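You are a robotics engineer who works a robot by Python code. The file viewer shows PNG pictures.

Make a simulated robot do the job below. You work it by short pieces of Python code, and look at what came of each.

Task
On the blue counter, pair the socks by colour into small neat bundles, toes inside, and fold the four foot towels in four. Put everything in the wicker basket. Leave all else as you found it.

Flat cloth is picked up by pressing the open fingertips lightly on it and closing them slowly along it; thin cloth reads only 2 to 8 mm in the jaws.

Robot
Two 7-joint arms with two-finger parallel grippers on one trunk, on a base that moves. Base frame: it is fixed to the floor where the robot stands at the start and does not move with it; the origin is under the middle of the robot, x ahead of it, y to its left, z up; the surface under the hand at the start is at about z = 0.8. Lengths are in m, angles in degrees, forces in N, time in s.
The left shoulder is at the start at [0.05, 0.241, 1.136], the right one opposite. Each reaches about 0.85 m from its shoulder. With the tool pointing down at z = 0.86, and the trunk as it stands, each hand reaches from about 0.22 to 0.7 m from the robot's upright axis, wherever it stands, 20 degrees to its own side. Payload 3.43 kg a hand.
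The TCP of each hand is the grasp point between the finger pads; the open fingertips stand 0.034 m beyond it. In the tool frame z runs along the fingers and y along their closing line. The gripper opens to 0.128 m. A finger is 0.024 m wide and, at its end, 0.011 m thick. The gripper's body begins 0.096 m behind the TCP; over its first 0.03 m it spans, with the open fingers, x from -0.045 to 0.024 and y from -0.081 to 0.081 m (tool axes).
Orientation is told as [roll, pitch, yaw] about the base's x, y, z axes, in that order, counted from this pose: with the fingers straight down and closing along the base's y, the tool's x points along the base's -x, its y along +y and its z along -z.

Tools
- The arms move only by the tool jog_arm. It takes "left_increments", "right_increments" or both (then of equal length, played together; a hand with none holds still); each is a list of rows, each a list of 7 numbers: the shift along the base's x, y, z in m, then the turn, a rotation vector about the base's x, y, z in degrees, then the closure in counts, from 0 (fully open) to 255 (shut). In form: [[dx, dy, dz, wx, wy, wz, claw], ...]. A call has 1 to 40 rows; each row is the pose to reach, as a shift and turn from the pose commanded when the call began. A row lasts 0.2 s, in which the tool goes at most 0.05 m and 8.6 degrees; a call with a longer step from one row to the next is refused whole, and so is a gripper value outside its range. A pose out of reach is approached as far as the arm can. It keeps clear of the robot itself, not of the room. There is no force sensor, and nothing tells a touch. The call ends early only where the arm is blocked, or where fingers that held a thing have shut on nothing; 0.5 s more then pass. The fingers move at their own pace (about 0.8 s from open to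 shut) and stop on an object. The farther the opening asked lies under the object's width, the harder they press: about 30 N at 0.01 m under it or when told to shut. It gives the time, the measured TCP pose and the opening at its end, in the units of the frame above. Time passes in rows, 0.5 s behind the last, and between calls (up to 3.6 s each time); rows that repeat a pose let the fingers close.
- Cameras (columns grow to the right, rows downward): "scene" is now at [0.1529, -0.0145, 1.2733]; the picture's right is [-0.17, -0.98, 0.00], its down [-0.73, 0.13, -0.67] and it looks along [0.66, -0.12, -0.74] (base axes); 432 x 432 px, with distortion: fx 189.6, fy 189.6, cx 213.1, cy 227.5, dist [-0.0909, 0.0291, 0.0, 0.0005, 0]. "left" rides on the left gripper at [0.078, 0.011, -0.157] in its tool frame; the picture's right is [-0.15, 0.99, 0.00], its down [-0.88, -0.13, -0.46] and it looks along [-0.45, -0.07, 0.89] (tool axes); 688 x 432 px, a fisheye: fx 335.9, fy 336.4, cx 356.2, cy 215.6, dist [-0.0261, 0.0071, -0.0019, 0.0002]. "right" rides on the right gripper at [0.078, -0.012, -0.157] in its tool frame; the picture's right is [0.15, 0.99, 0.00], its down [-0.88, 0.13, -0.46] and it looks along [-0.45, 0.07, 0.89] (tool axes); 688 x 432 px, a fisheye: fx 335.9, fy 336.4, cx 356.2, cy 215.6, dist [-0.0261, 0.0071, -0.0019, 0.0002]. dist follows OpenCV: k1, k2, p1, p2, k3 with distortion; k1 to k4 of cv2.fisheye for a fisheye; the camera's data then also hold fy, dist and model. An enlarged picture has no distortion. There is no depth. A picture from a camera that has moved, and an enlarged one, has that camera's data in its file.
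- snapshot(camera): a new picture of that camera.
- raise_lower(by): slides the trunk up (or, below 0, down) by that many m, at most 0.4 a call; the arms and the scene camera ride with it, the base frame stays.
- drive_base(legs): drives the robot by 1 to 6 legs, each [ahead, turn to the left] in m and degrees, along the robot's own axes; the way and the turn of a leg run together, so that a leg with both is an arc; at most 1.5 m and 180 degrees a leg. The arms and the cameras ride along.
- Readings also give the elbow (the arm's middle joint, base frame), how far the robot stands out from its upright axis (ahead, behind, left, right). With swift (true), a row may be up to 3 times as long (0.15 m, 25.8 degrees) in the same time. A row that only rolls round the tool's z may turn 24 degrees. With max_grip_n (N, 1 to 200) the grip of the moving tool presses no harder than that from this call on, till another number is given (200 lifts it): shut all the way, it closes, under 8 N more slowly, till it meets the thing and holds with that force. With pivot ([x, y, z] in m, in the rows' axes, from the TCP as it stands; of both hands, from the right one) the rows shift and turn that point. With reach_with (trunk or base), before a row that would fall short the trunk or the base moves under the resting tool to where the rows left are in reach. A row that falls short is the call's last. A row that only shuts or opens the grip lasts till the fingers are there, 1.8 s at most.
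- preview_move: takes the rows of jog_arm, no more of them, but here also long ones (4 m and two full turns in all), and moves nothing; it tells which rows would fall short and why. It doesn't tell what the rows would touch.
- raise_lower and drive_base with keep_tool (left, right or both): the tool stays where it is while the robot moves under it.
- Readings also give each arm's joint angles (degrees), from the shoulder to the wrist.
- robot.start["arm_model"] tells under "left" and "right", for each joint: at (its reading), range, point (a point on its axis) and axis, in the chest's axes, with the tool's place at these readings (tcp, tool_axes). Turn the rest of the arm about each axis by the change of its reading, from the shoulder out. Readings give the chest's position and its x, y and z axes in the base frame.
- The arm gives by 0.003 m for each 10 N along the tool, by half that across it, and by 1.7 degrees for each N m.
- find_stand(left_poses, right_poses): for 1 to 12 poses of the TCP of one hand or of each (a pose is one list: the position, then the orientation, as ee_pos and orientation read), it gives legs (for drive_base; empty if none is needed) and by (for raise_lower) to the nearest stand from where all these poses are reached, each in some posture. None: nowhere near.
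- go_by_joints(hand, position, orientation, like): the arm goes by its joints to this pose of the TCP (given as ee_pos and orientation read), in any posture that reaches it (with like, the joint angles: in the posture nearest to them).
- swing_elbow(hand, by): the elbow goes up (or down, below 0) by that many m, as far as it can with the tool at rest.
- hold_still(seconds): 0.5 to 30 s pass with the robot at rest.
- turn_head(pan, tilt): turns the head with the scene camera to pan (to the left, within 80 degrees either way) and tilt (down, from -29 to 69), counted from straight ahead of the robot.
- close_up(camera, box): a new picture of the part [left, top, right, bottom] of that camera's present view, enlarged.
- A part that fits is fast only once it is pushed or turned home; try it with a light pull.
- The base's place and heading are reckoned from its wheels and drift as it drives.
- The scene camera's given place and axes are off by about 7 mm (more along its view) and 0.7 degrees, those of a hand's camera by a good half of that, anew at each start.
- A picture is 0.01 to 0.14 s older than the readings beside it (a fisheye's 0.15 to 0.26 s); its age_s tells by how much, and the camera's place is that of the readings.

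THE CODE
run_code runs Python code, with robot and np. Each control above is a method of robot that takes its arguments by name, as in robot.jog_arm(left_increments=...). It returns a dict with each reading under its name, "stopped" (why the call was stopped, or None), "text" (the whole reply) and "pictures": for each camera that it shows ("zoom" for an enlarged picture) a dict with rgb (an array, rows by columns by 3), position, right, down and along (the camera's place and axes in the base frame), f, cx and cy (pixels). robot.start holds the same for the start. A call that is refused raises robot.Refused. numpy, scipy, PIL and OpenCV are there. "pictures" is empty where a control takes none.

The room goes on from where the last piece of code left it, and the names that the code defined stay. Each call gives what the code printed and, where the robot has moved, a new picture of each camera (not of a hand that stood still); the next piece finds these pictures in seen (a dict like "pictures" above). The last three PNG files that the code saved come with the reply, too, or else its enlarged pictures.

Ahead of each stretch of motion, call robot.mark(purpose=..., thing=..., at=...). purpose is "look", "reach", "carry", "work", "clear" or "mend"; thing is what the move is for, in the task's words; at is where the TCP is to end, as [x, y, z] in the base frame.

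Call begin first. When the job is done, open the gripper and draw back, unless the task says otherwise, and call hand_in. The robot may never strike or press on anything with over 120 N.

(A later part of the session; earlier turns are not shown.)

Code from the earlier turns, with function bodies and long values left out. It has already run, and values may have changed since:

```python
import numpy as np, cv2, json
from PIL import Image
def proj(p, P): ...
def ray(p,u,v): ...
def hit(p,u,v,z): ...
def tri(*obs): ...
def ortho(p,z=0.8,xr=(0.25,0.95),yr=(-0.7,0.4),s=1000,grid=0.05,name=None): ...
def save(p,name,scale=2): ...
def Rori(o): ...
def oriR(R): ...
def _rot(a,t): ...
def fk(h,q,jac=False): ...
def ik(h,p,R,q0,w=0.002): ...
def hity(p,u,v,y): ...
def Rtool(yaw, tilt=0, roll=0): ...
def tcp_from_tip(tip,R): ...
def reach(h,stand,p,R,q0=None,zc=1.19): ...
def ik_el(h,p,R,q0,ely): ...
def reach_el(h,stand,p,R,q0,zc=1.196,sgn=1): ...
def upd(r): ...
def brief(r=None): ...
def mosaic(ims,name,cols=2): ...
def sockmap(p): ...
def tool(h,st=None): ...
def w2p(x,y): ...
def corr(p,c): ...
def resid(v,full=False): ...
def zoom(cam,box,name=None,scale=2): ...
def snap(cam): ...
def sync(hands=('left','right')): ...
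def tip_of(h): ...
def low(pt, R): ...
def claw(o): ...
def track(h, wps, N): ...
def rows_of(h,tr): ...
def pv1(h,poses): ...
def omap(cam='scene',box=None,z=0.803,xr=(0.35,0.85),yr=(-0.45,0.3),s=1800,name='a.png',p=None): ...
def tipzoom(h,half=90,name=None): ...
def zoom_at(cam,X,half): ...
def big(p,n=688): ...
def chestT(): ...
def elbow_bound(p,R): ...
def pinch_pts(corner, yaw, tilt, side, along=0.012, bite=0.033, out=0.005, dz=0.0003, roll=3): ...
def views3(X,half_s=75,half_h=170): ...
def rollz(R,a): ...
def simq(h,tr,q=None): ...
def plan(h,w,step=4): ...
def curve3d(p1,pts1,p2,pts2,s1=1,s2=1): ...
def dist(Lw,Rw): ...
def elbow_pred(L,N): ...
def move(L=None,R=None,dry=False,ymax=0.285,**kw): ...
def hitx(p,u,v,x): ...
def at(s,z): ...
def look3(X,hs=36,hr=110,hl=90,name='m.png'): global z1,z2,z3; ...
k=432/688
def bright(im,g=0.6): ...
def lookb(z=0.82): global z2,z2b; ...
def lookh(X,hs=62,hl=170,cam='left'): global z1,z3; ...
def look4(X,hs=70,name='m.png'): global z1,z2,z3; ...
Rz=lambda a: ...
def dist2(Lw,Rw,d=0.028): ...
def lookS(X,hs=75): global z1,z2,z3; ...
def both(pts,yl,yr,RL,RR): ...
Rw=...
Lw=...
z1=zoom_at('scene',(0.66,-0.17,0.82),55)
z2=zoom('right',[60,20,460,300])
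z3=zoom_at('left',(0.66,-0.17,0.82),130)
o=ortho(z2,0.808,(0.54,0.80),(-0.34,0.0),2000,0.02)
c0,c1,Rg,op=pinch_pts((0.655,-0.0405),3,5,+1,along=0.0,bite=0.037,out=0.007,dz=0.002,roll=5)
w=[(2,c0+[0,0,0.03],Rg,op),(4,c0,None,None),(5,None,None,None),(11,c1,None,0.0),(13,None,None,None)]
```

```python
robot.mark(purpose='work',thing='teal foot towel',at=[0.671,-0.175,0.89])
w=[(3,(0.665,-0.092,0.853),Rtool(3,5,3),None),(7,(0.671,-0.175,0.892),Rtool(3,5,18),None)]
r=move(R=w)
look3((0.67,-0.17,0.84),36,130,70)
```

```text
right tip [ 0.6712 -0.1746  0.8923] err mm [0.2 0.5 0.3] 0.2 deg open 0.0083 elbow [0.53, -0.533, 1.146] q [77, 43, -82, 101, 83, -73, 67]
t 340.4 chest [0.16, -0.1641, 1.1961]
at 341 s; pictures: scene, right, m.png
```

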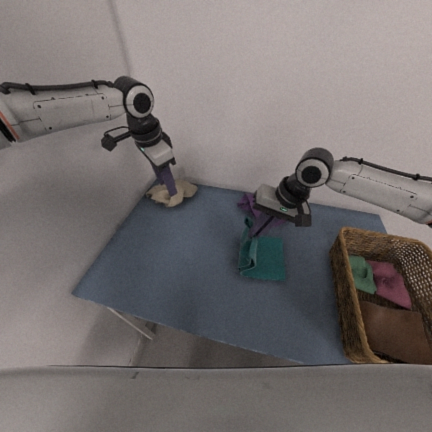

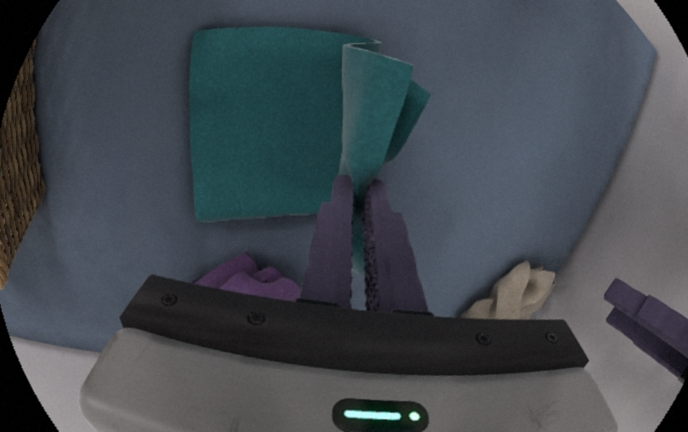

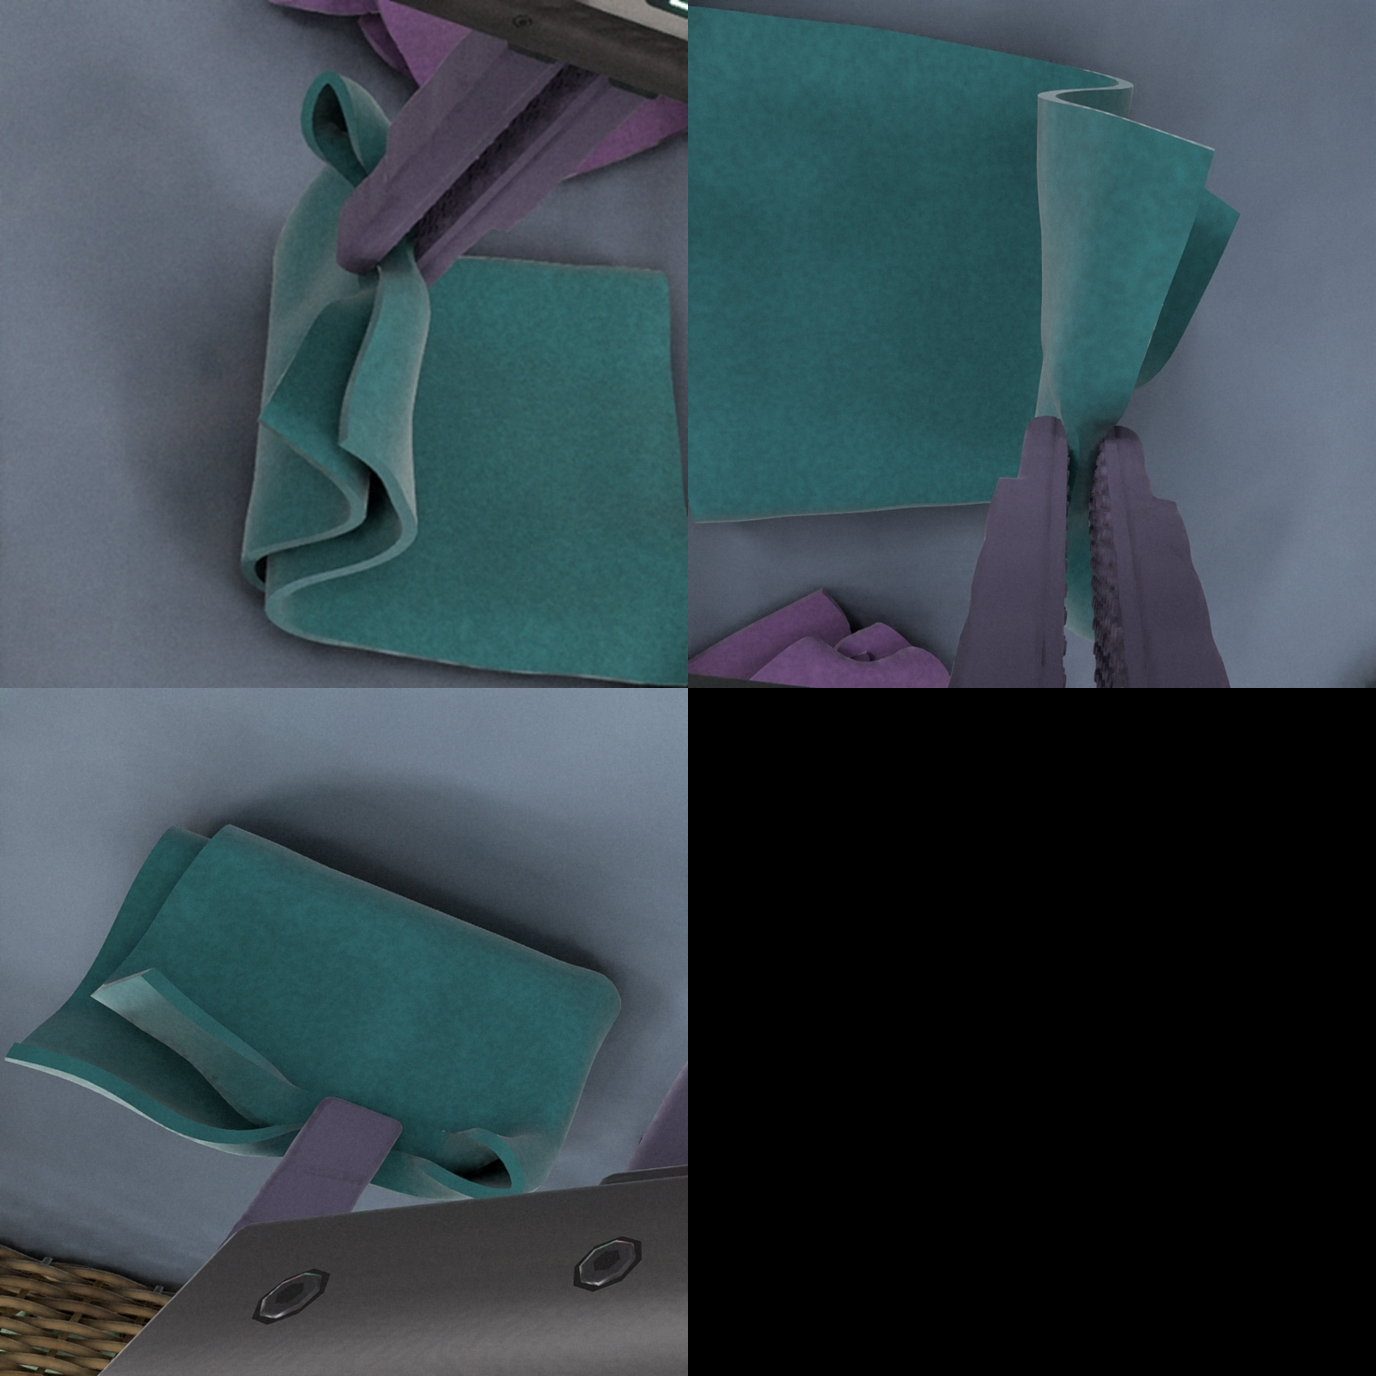

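```python
pr=snap('right'); print(hit(pr,192,32,0.808),hit(pr,197,220,0.81),hit(pr,189,110,0.808))
robot.mark(purpose='work',thing='teal foot towel',at=[0.677,-0.272,0.823])
w=[(3,(0.674,-0.228,0.865),Rtool(3,5,24),None),(7,(0.677,-0.272,0.823),Rtool(3,5,25),None)]
r=move(R=w)
look3((0.67,-0.24,0.82),36,130,70)
```

```text
[ 0.5882074  -0.29085167  0.808     ] [ 0.7458456  -0.28246805  0.81      ] [ 0.6478218  -0.28842134  0.808     ]
right tip [ 0.6772 -0.271   0.8237] err mm [0.  1.1 0.8] 0.4 deg open 0.0083 elbow [0.467, -0.609, 1.127] q [66, 60, -82, 101, 89, -58, 47]
t 342.8 chest [0.1599, -0.1641, 1.1959]
at 343 s; pictures: scene, right, m.png
```

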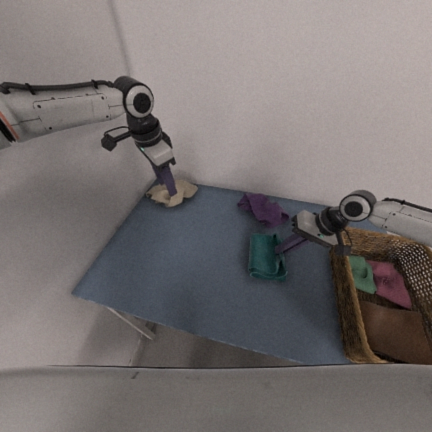

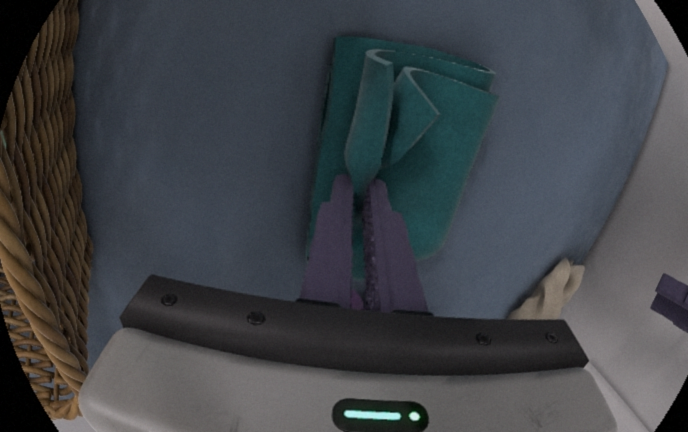

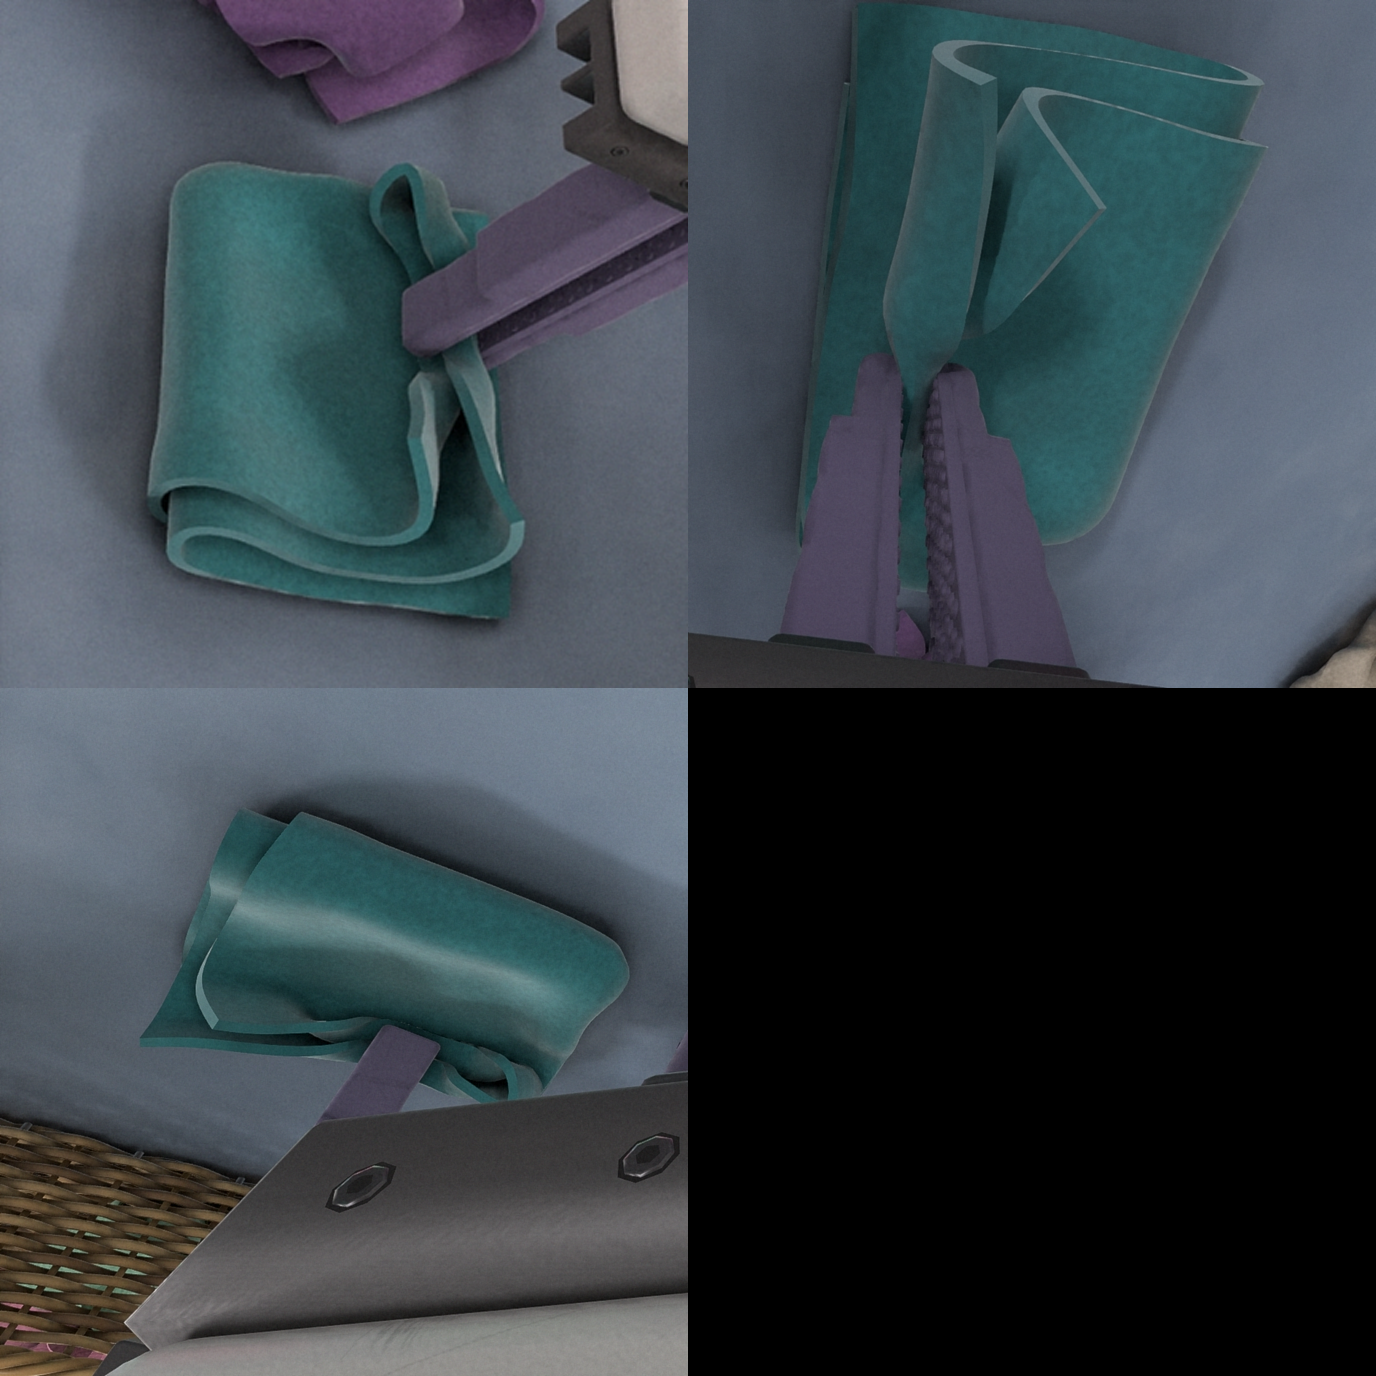

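```python
robot.mark(purpose='clear',thing='teal foot towel',at=[0.675,-0.30,0.88])
w=[(3,(0.677,-0.269,0.825),Rtool(3,5,23),0.020),(7,(0.677,-0.303,0.826),Rtool(3,5,10),None),(10,(0.672,-0.305,0.875),Rtool(3,5,5),None)]
r=move(R=w)
look3((0.67,-0.23,0.81),36,140,70)
```

```text
right tip [ 0.6723 -0.304   0.8761] err mm [0.1 1.1 1.1] 0.4 deg open 0.0198 elbow [0.496, -0.587, 1.159] q [79, 55, -85, 106, 80, -81, 60]
t 345.2 chest [0.1598, -0.1642, 1.1946]
at 345 s; pictures: scene, right, m.png
```

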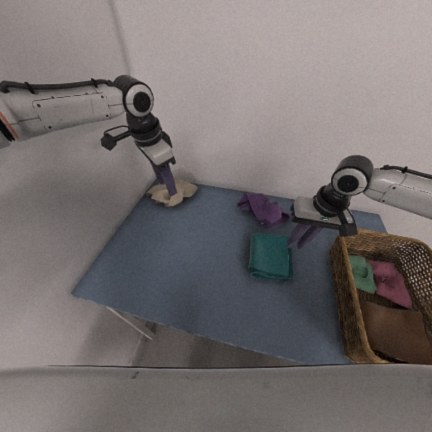

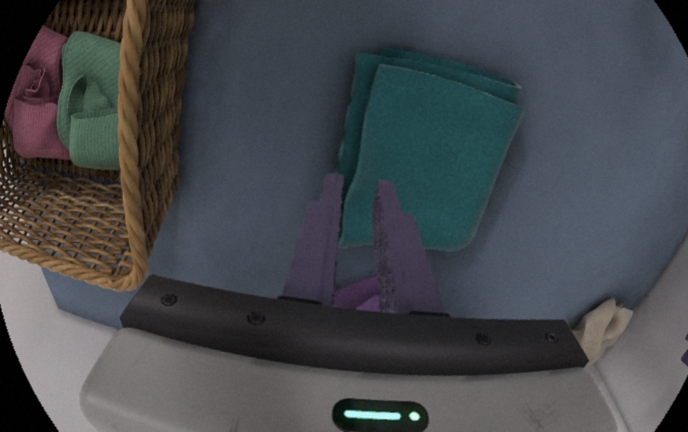

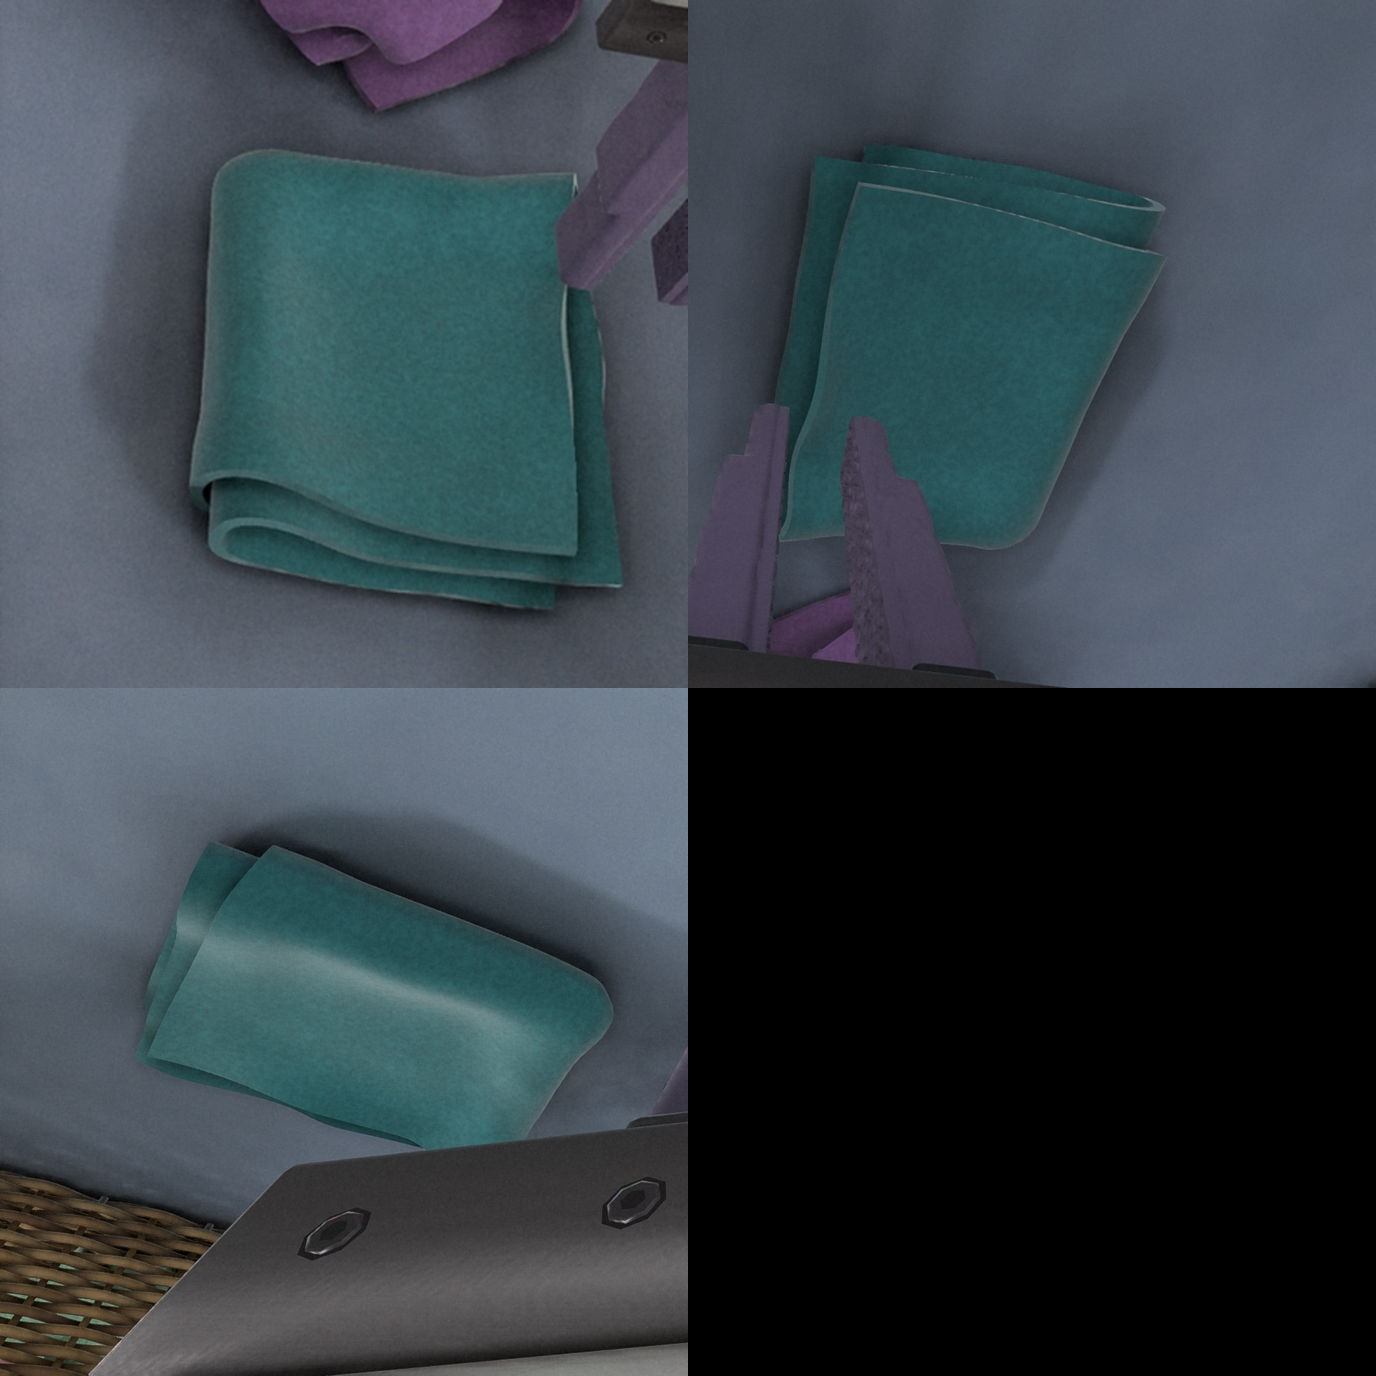

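```python
print(tip_of('right'), tip_of('left'))
print('top corner',tri((z1,574*k,553*k),(z2,859-688,186),(z3,151,1056-688)))
print('2nd corner',tri((z1,621*k,585*k),(z2,815-688,157)))
print('3rd corner',tri((z1,553*k,607*k),(z2,864-688,146)))
print('outer crease near',tri((z1,194*k,485*k),(z2,1163-688,257),(z3,274,847-688)))
print('inner crease near',tri((z1,211*k,540*k),(z2,1165-688,209),(z3,212,843-688)))
print('far right',tri((z1,576*k,175*k),(z2,784-688,540)))
o1=ortho(z2,0.818,(0.55,0.80),(-0.36,-0.12),2600,0.02)
o2=ortho(z1,0.818,(0.55,0.80),(-0.36,-0.12),2600,0.02)
Image.fromarray(bright(np.hstack([o1,o2]),0.7)).save('o1.png')
```

```text
[ 0.672 -0.305  0.875] [0.735 0.1   0.98 ]
top corner (array([ 0.59568152, -0.300807  ,  0.82423599]), [0.0016634048463327984, 0.001761760600115884, 0.0005405954321745587])
2nd corner (array([ 0.59142233, -0.31701072,  0.81543069]), [0.0013362705794695423, 0.0013362705794694612])
3rd corner (array([ 0.58526905, -0.29901524,  0.80432012]), [0.0011792350644389616, 0.0011792350644389386])
outer crease near (array([ 0.59813771, -0.17727376,  0.8164457 ]), [0.004259203077521228, 0.002694680220435629, 0.002904966180156153])
inner crease near (array([ 0.58086612, -0.18534825,  0.8164297 ]), [0.0033332929665895864, 0.00287349139753114, 0.001741592414248768])
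far right (array([ 0.73197323, -0.30224484,  0.84954989]), [0.002050796820310307, 0.002050796820310166])
at 345 s; pictures: o1.png
```

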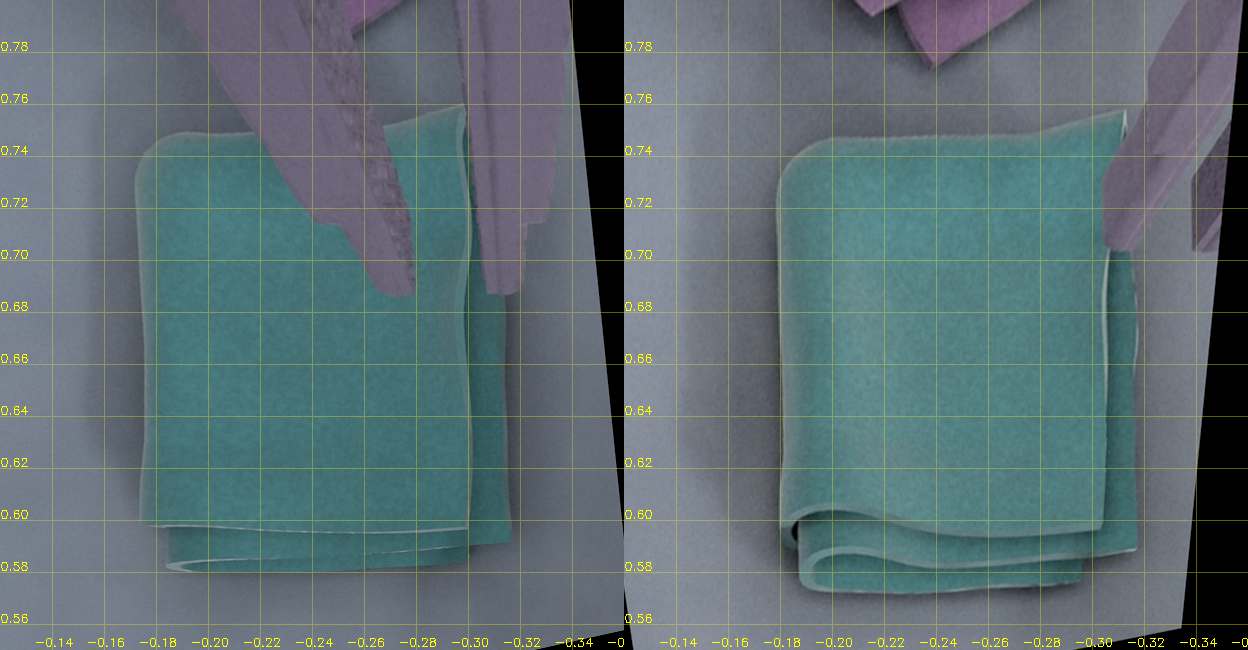

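```python
c0,c1,Rg,op=pinch_pts((0.662,-0.176),1,2,+1,along=0.0,bite=0.054,out=0.010,dz=0.0080,roll=10)
c1=c1+np.array([0,0.006,0.001])
print(c0,c1,op)
robot.mark(purpose='reach',thing='folded teal foot towel',at=list(map(float,c0)))
w=[(3,(0.668,-0.245,0.885),Rtool(2,4,-3),0.05),(6,c0+[0,0.005,0.045],Rg,op),(9,c0,None,None),(10,None,None,None),(17,c1,None,0.0),(19,None,None,None)]
plan('right',w,4)
r=move(R=w)
look3((0.665,-0.23,0.81),36,140,70)
```

```text
[ 0.66513111 -0.19793203  0.8080945 ] [ 0.66563723 -0.22092762  0.8090945 ] 0.064
  right 4 [83, 33, -89, 96, 79, -92, 73] [ 0.553 -0.483  1.16 ]
  right 8 [78, 23, -93, 85, 75, -90, 74] [ 0.56  -0.431  1.132]
  right 12 [77, 24, -94, 85, 74, -89, 74] [ 0.558 -0.435  1.128]
  right 16 [77, 27, -94, 88, 74, -89, 73] [ 0.556 -0.451  1.13 ]
  right 19 [77, 27, -94, 88, 74, -89, 73] [ 0.556 -0.452  1.13 ]
  step 0.027 2.7 every row is in reach
right tip [ 0.6661 -0.2193  0.8112] err mm [0.4 1.6 2.1] 0.3 deg open 0.0144 elbow [0.556, -0.452, 1.129] q [77, 27, -93, 88, 73, -90, 73]
t 349.0 chest [0.1596, -0.164, 1.1951]
at 349 s; pictures: scene, right, m.png
```

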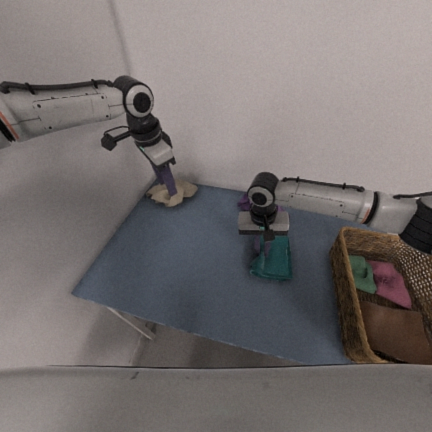

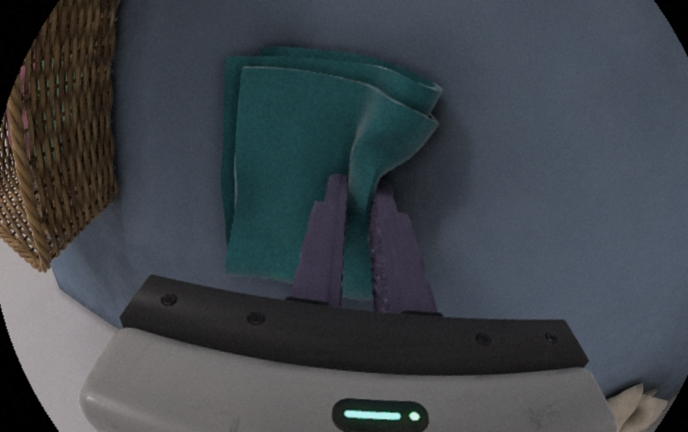

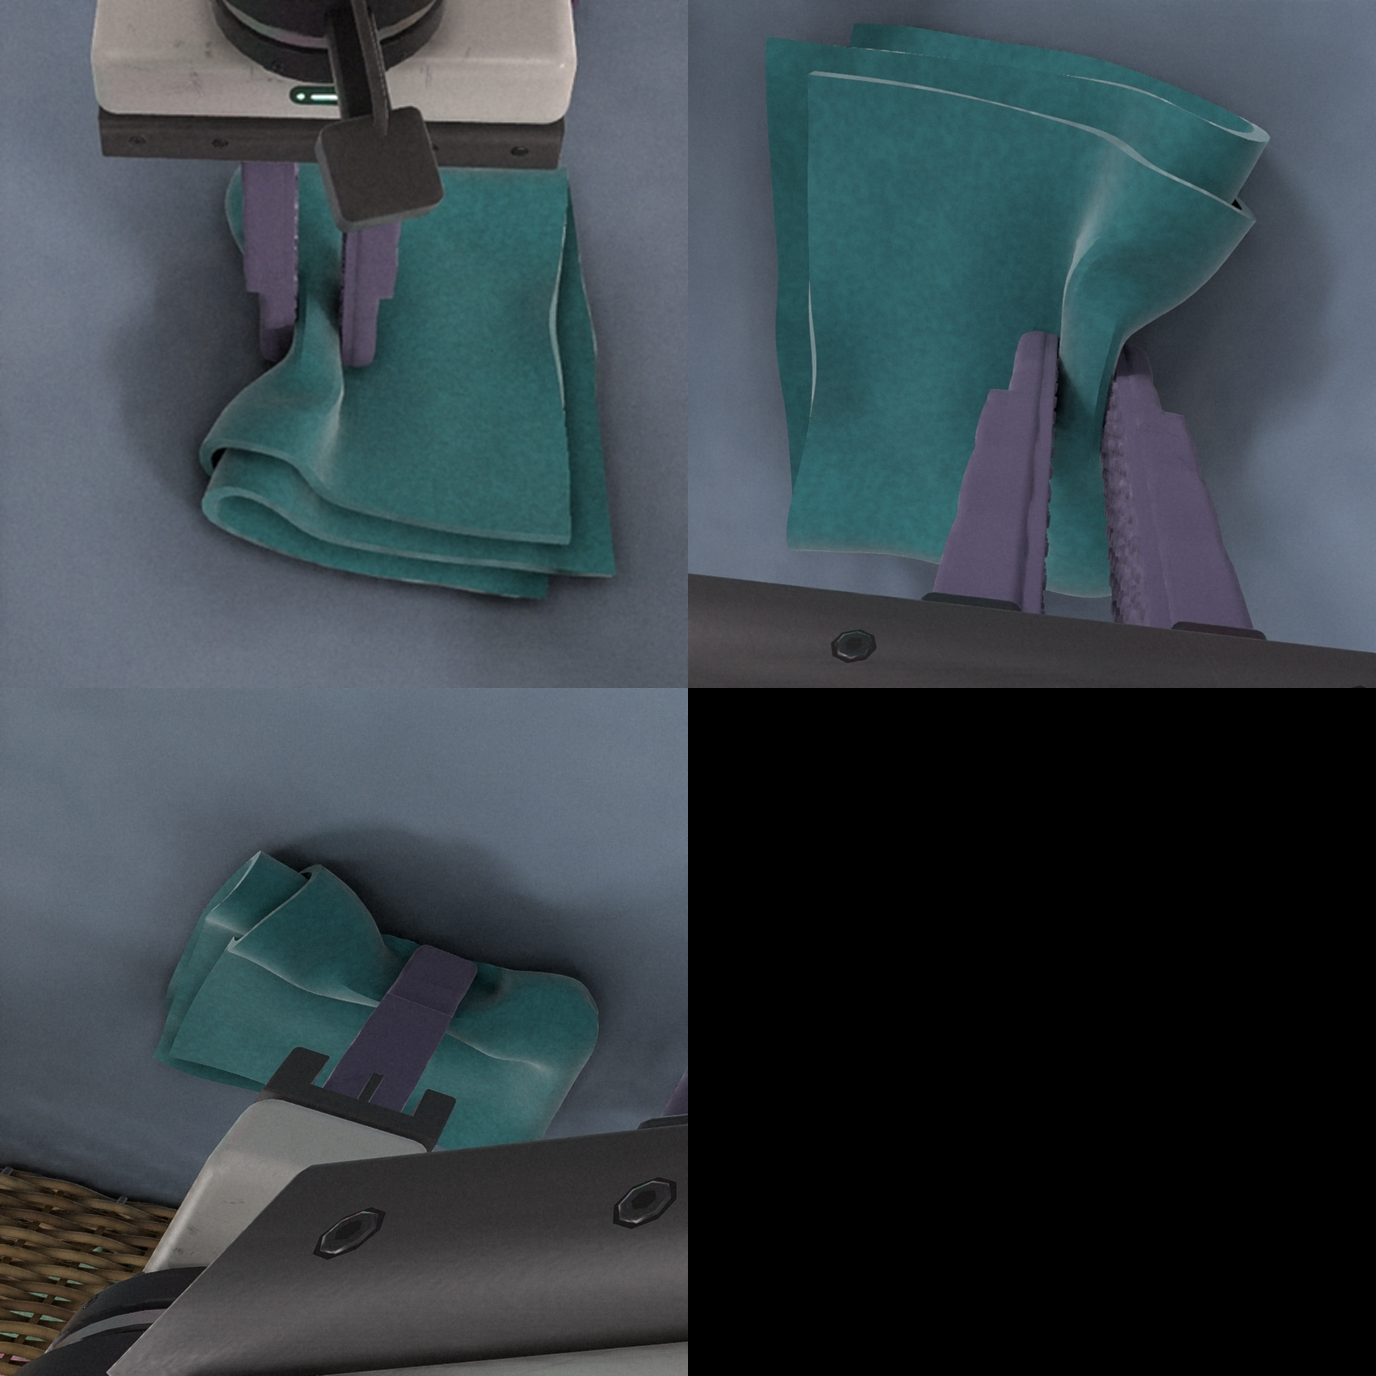

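```python
t0=tip_of('right')
w=[(5,t0+[0,-0.02,0.115],Rtool(6,2,-10),None),(10,(0.625,-0.34,1.055),Rtool(35,8,-8),None),(15,(0.56,-0.50,1.07),Rtool(68,12,-10),None),(19,(0.545,-0.565,1.02),Rtool(88,4,-10),None)]
plan('right',w,3)
w2=w+[(23,(0.52,-0.567,0.94),None,None),(28,(0.465,-0.567,0.87),Rtool(88,0,-8),None)]
plan('right',w2,9)
robot.mark(purpose='carry',thing='folded teal foot towel',at=[0.545,-0.565,1.02])
r=move(R=w)
z1=zoom('scene',[345,230,432,360]); z2=zoom('right',[220,0,520,300])
mosaic([bright(big(z1)),bright(z2['rgb'])],'m.png')
```

```text
right 3 [82, 30, -90, 93, 78, -95, 71] [ 0.556 -0.467  1.155]
  right 6 [90, 36, -86, 100, 84, -101, 63] [ 0.549 -0.497  1.196]
  right 9 [98, 52, -78, 115, 92, -106, 45] [ 0.505 -0.575  1.228]
  right 12 [99, 76, -71, 127, 98, -103, 14] [ 0.41  -0.66   1.216]
  right 15 [100, 100, -69, 127, 105, -100, -28] [ 0.284 -0.699  1.196]
  right 18 [97, 109, -75, 124, 100, -97, -55] [ 0.239 -0.7    1.189]
  right 19 [97, 109, -76, 124, 98, -97, -60] [ 0.238 -0.7    1.19 ]
  step 0.041 6.8 every row is in reach
  right 9 [98, 52, -78, 115, 92, -106, 45] [ 0.505 -0.575  1.228]
  right 18 [98, 108, -74, 124, 100, -99, -54] [ 0.245 -0.7    1.19 ]
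  right 27 [88, 124, -102, 138, 77, -72, -61] [ 0.157 -0.684  1.197]
  right 28 [87, 124, -103, 139, 75, -72, -59] [ 0.158 -0.684  1.198]
  step 0.041 6.8 every row is in reach
right tip [ 0.5457 -0.5646  1.0205] err mm [0.8 0.3 0.5] 0.2 deg open 0.0126 elbow [0.24, -0.7, 1.189] q [98, 109, -77, 124, 98, -98, -60]
t 353.5 chest [0.16, -0.1642, 1.1957]
at 354 s; pictures: scene, right, m.png
```

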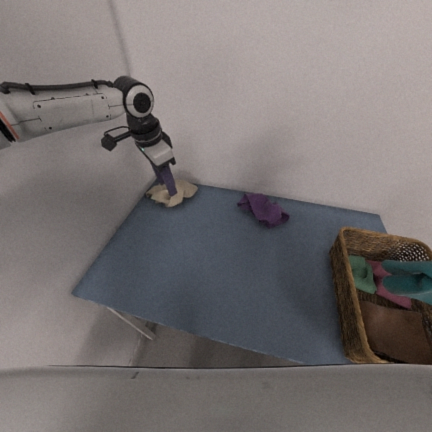

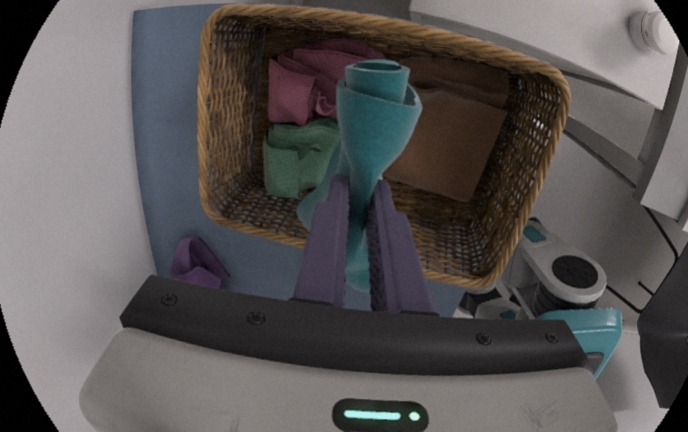

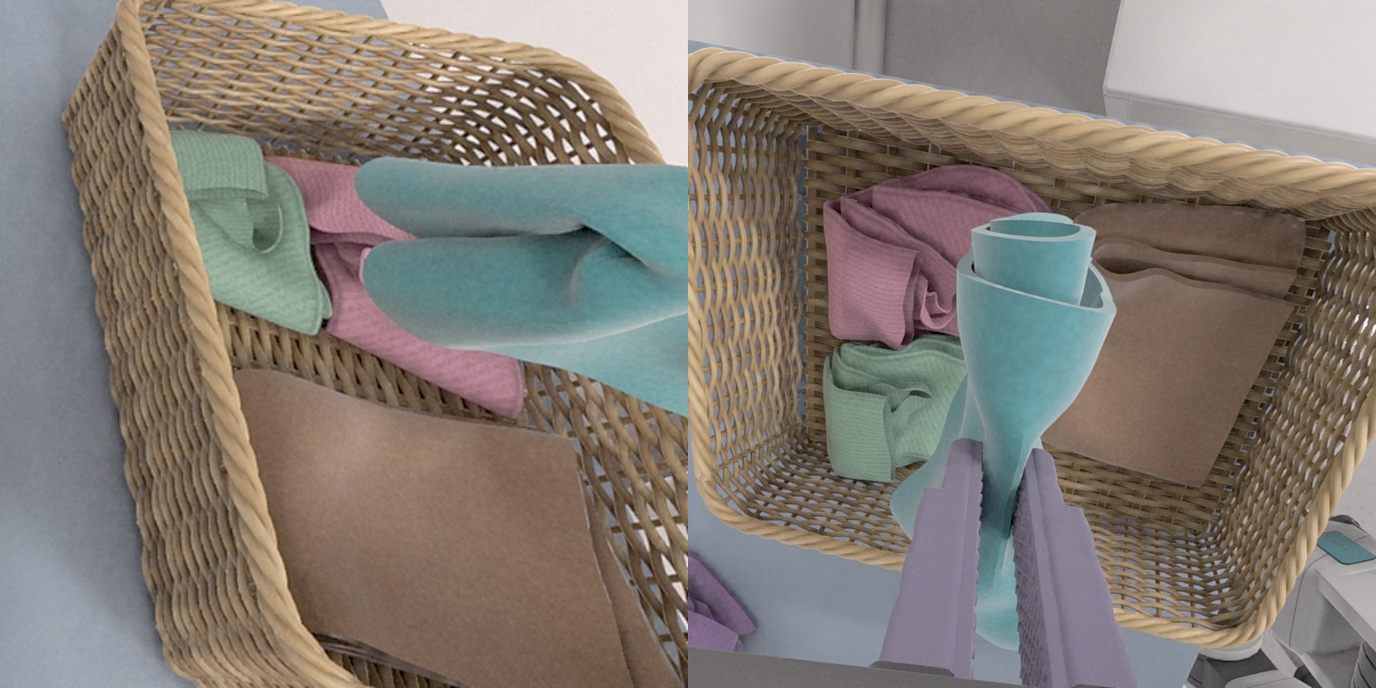

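```python
print('top half corner',tri((z1,360*k,178*k),(z2,895-688,505)))
for y in(-0.49,-0.50,-0.51): print(y,hity(z1,358*k,180*k,y).round(3),hity(z1,366*k,265*k,y).round(3))
print('brown far-left',hit(z2,1040-688,445,0.84),'near-left',hit(z2,1200-688,487,0.83),'loop right',tri((z1,570*k,438*k),(z2,1095-688,268)))
```

```text
top half corner (array([ 0.60131364, -0.49770993,  0.94638998]), [0.0020847258537587004, 0.00208472585375854])
-0.49 [ 0.593 -0.49   0.953] [ 0.557 -0.49   0.938]
-0.5 [ 0.601 -0.5    0.942] [ 0.564 -0.5    0.927]
-0.51 [ 0.609 -0.51   0.931] [ 0.571 -0.51   0.916]
brown far-left [ 0.53783647 -0.49815037  0.84      ] near-left [ 0.42674261 -0.48471343  0.83      ] loop right (array([ 0.52554557, -0.61438954,  0.86602789]), [0.0009584317599514539, 0.0009584317599515882])
at 354 s; pictures: none, as the robot has not moved
```

```python
robot.mark(purpose='carry',thing='folded teal foot towel',at=[0.472,-0.557,0.872])
w=[(3,(0.534,-0.558,0.965),None,None),(6,(0.508,-0.557,0.922),None,None),(10,(0.470,-0.556,0.872),Rtool(88,0,-9),None)]
r=move(R=w)
def lookb2(z=0.86):
    global z1,z2
    z1=zoom('scene',[350,275,432,368]); z2=zoom('right',[200,10,520,330])
    mosaic([bright(big(z1)),bright(z2['rgb']),bright(cv2.resize(ortho(z2,z,(0.38,0.66),(-0.69,-0.41),2457,0.02),(688,688)))],'m.png')
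lookb2()
```

```text
right tip [ 0.4701 -0.5551  0.8723] err mm [-0.1  0.8  0.3] 0.4 deg open 0.0126 elbow [0.162, -0.685, 1.196] q [88, 124, -103, 141, 74, -72, -57]
t 356.3 chest [0.1599, -0.1642, 1.1947]
at 356 s; pictures: scene, right, m.png
```

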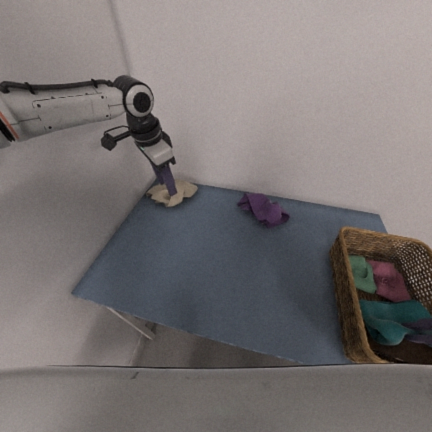

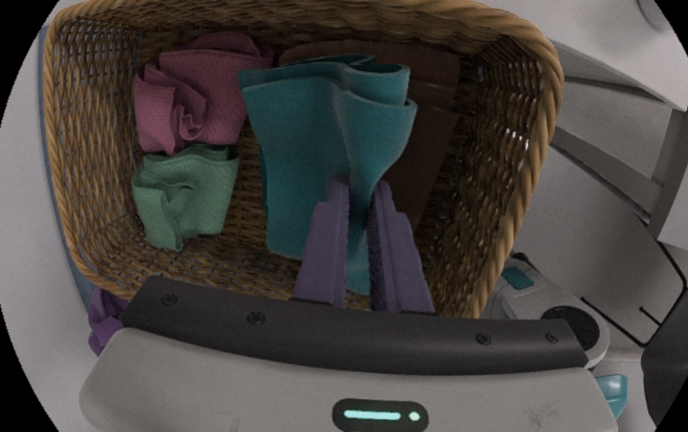

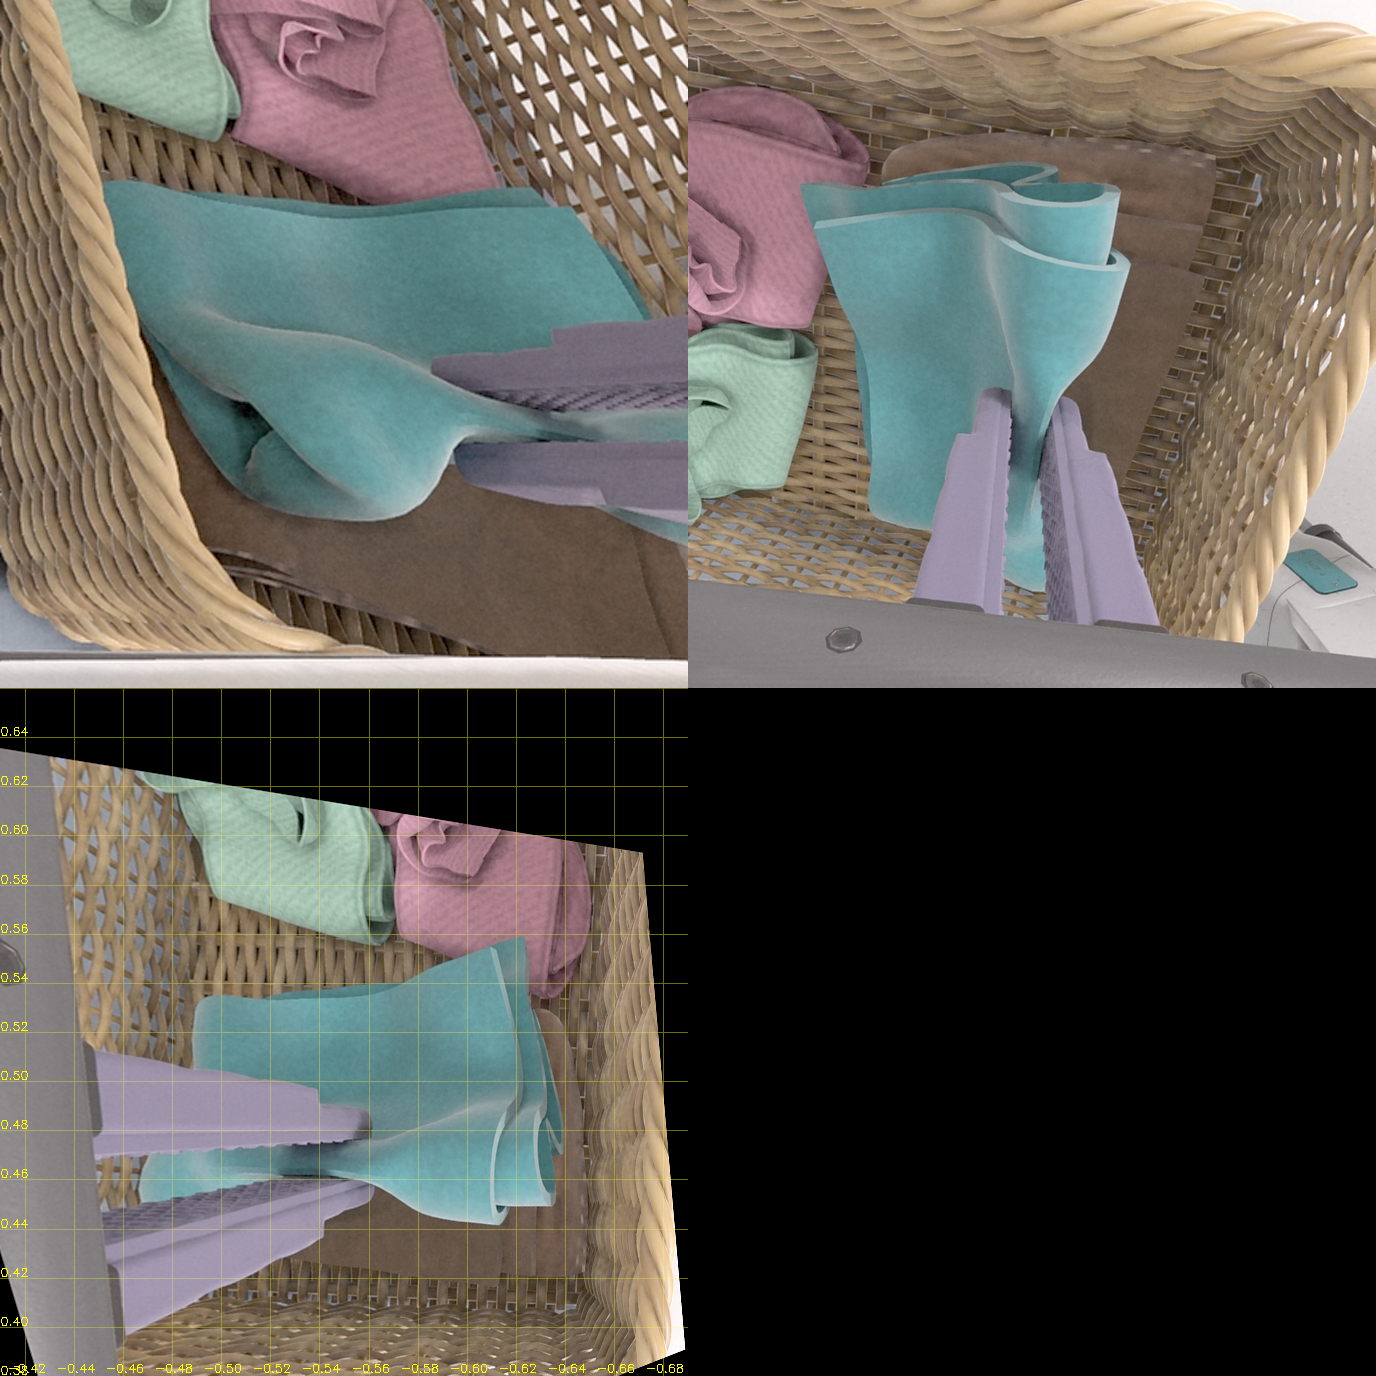

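```python
robot.mark(purpose='clear',thing='folded teal foot towel',at=[0.453,-0.556,0.872])
w=[(5,(0.453,-0.556,0.872),Rtool(88,0,-3),0.054),(6,None,None,None)]
r=move(R=w)
lookb2()
```

```text
right tip [ 0.4535 -0.5551  0.8724] err mm [0.5 0.9 0.4] 0.0 deg open 0.0536 elbow [0.177, -0.69, 1.2] q [86, 121, -101, 139, 79, -77, -56]
t 357.9 chest [0.1601, -0.1642, 1.1947]
at 358 s; pictures: scene, right, m.png
```

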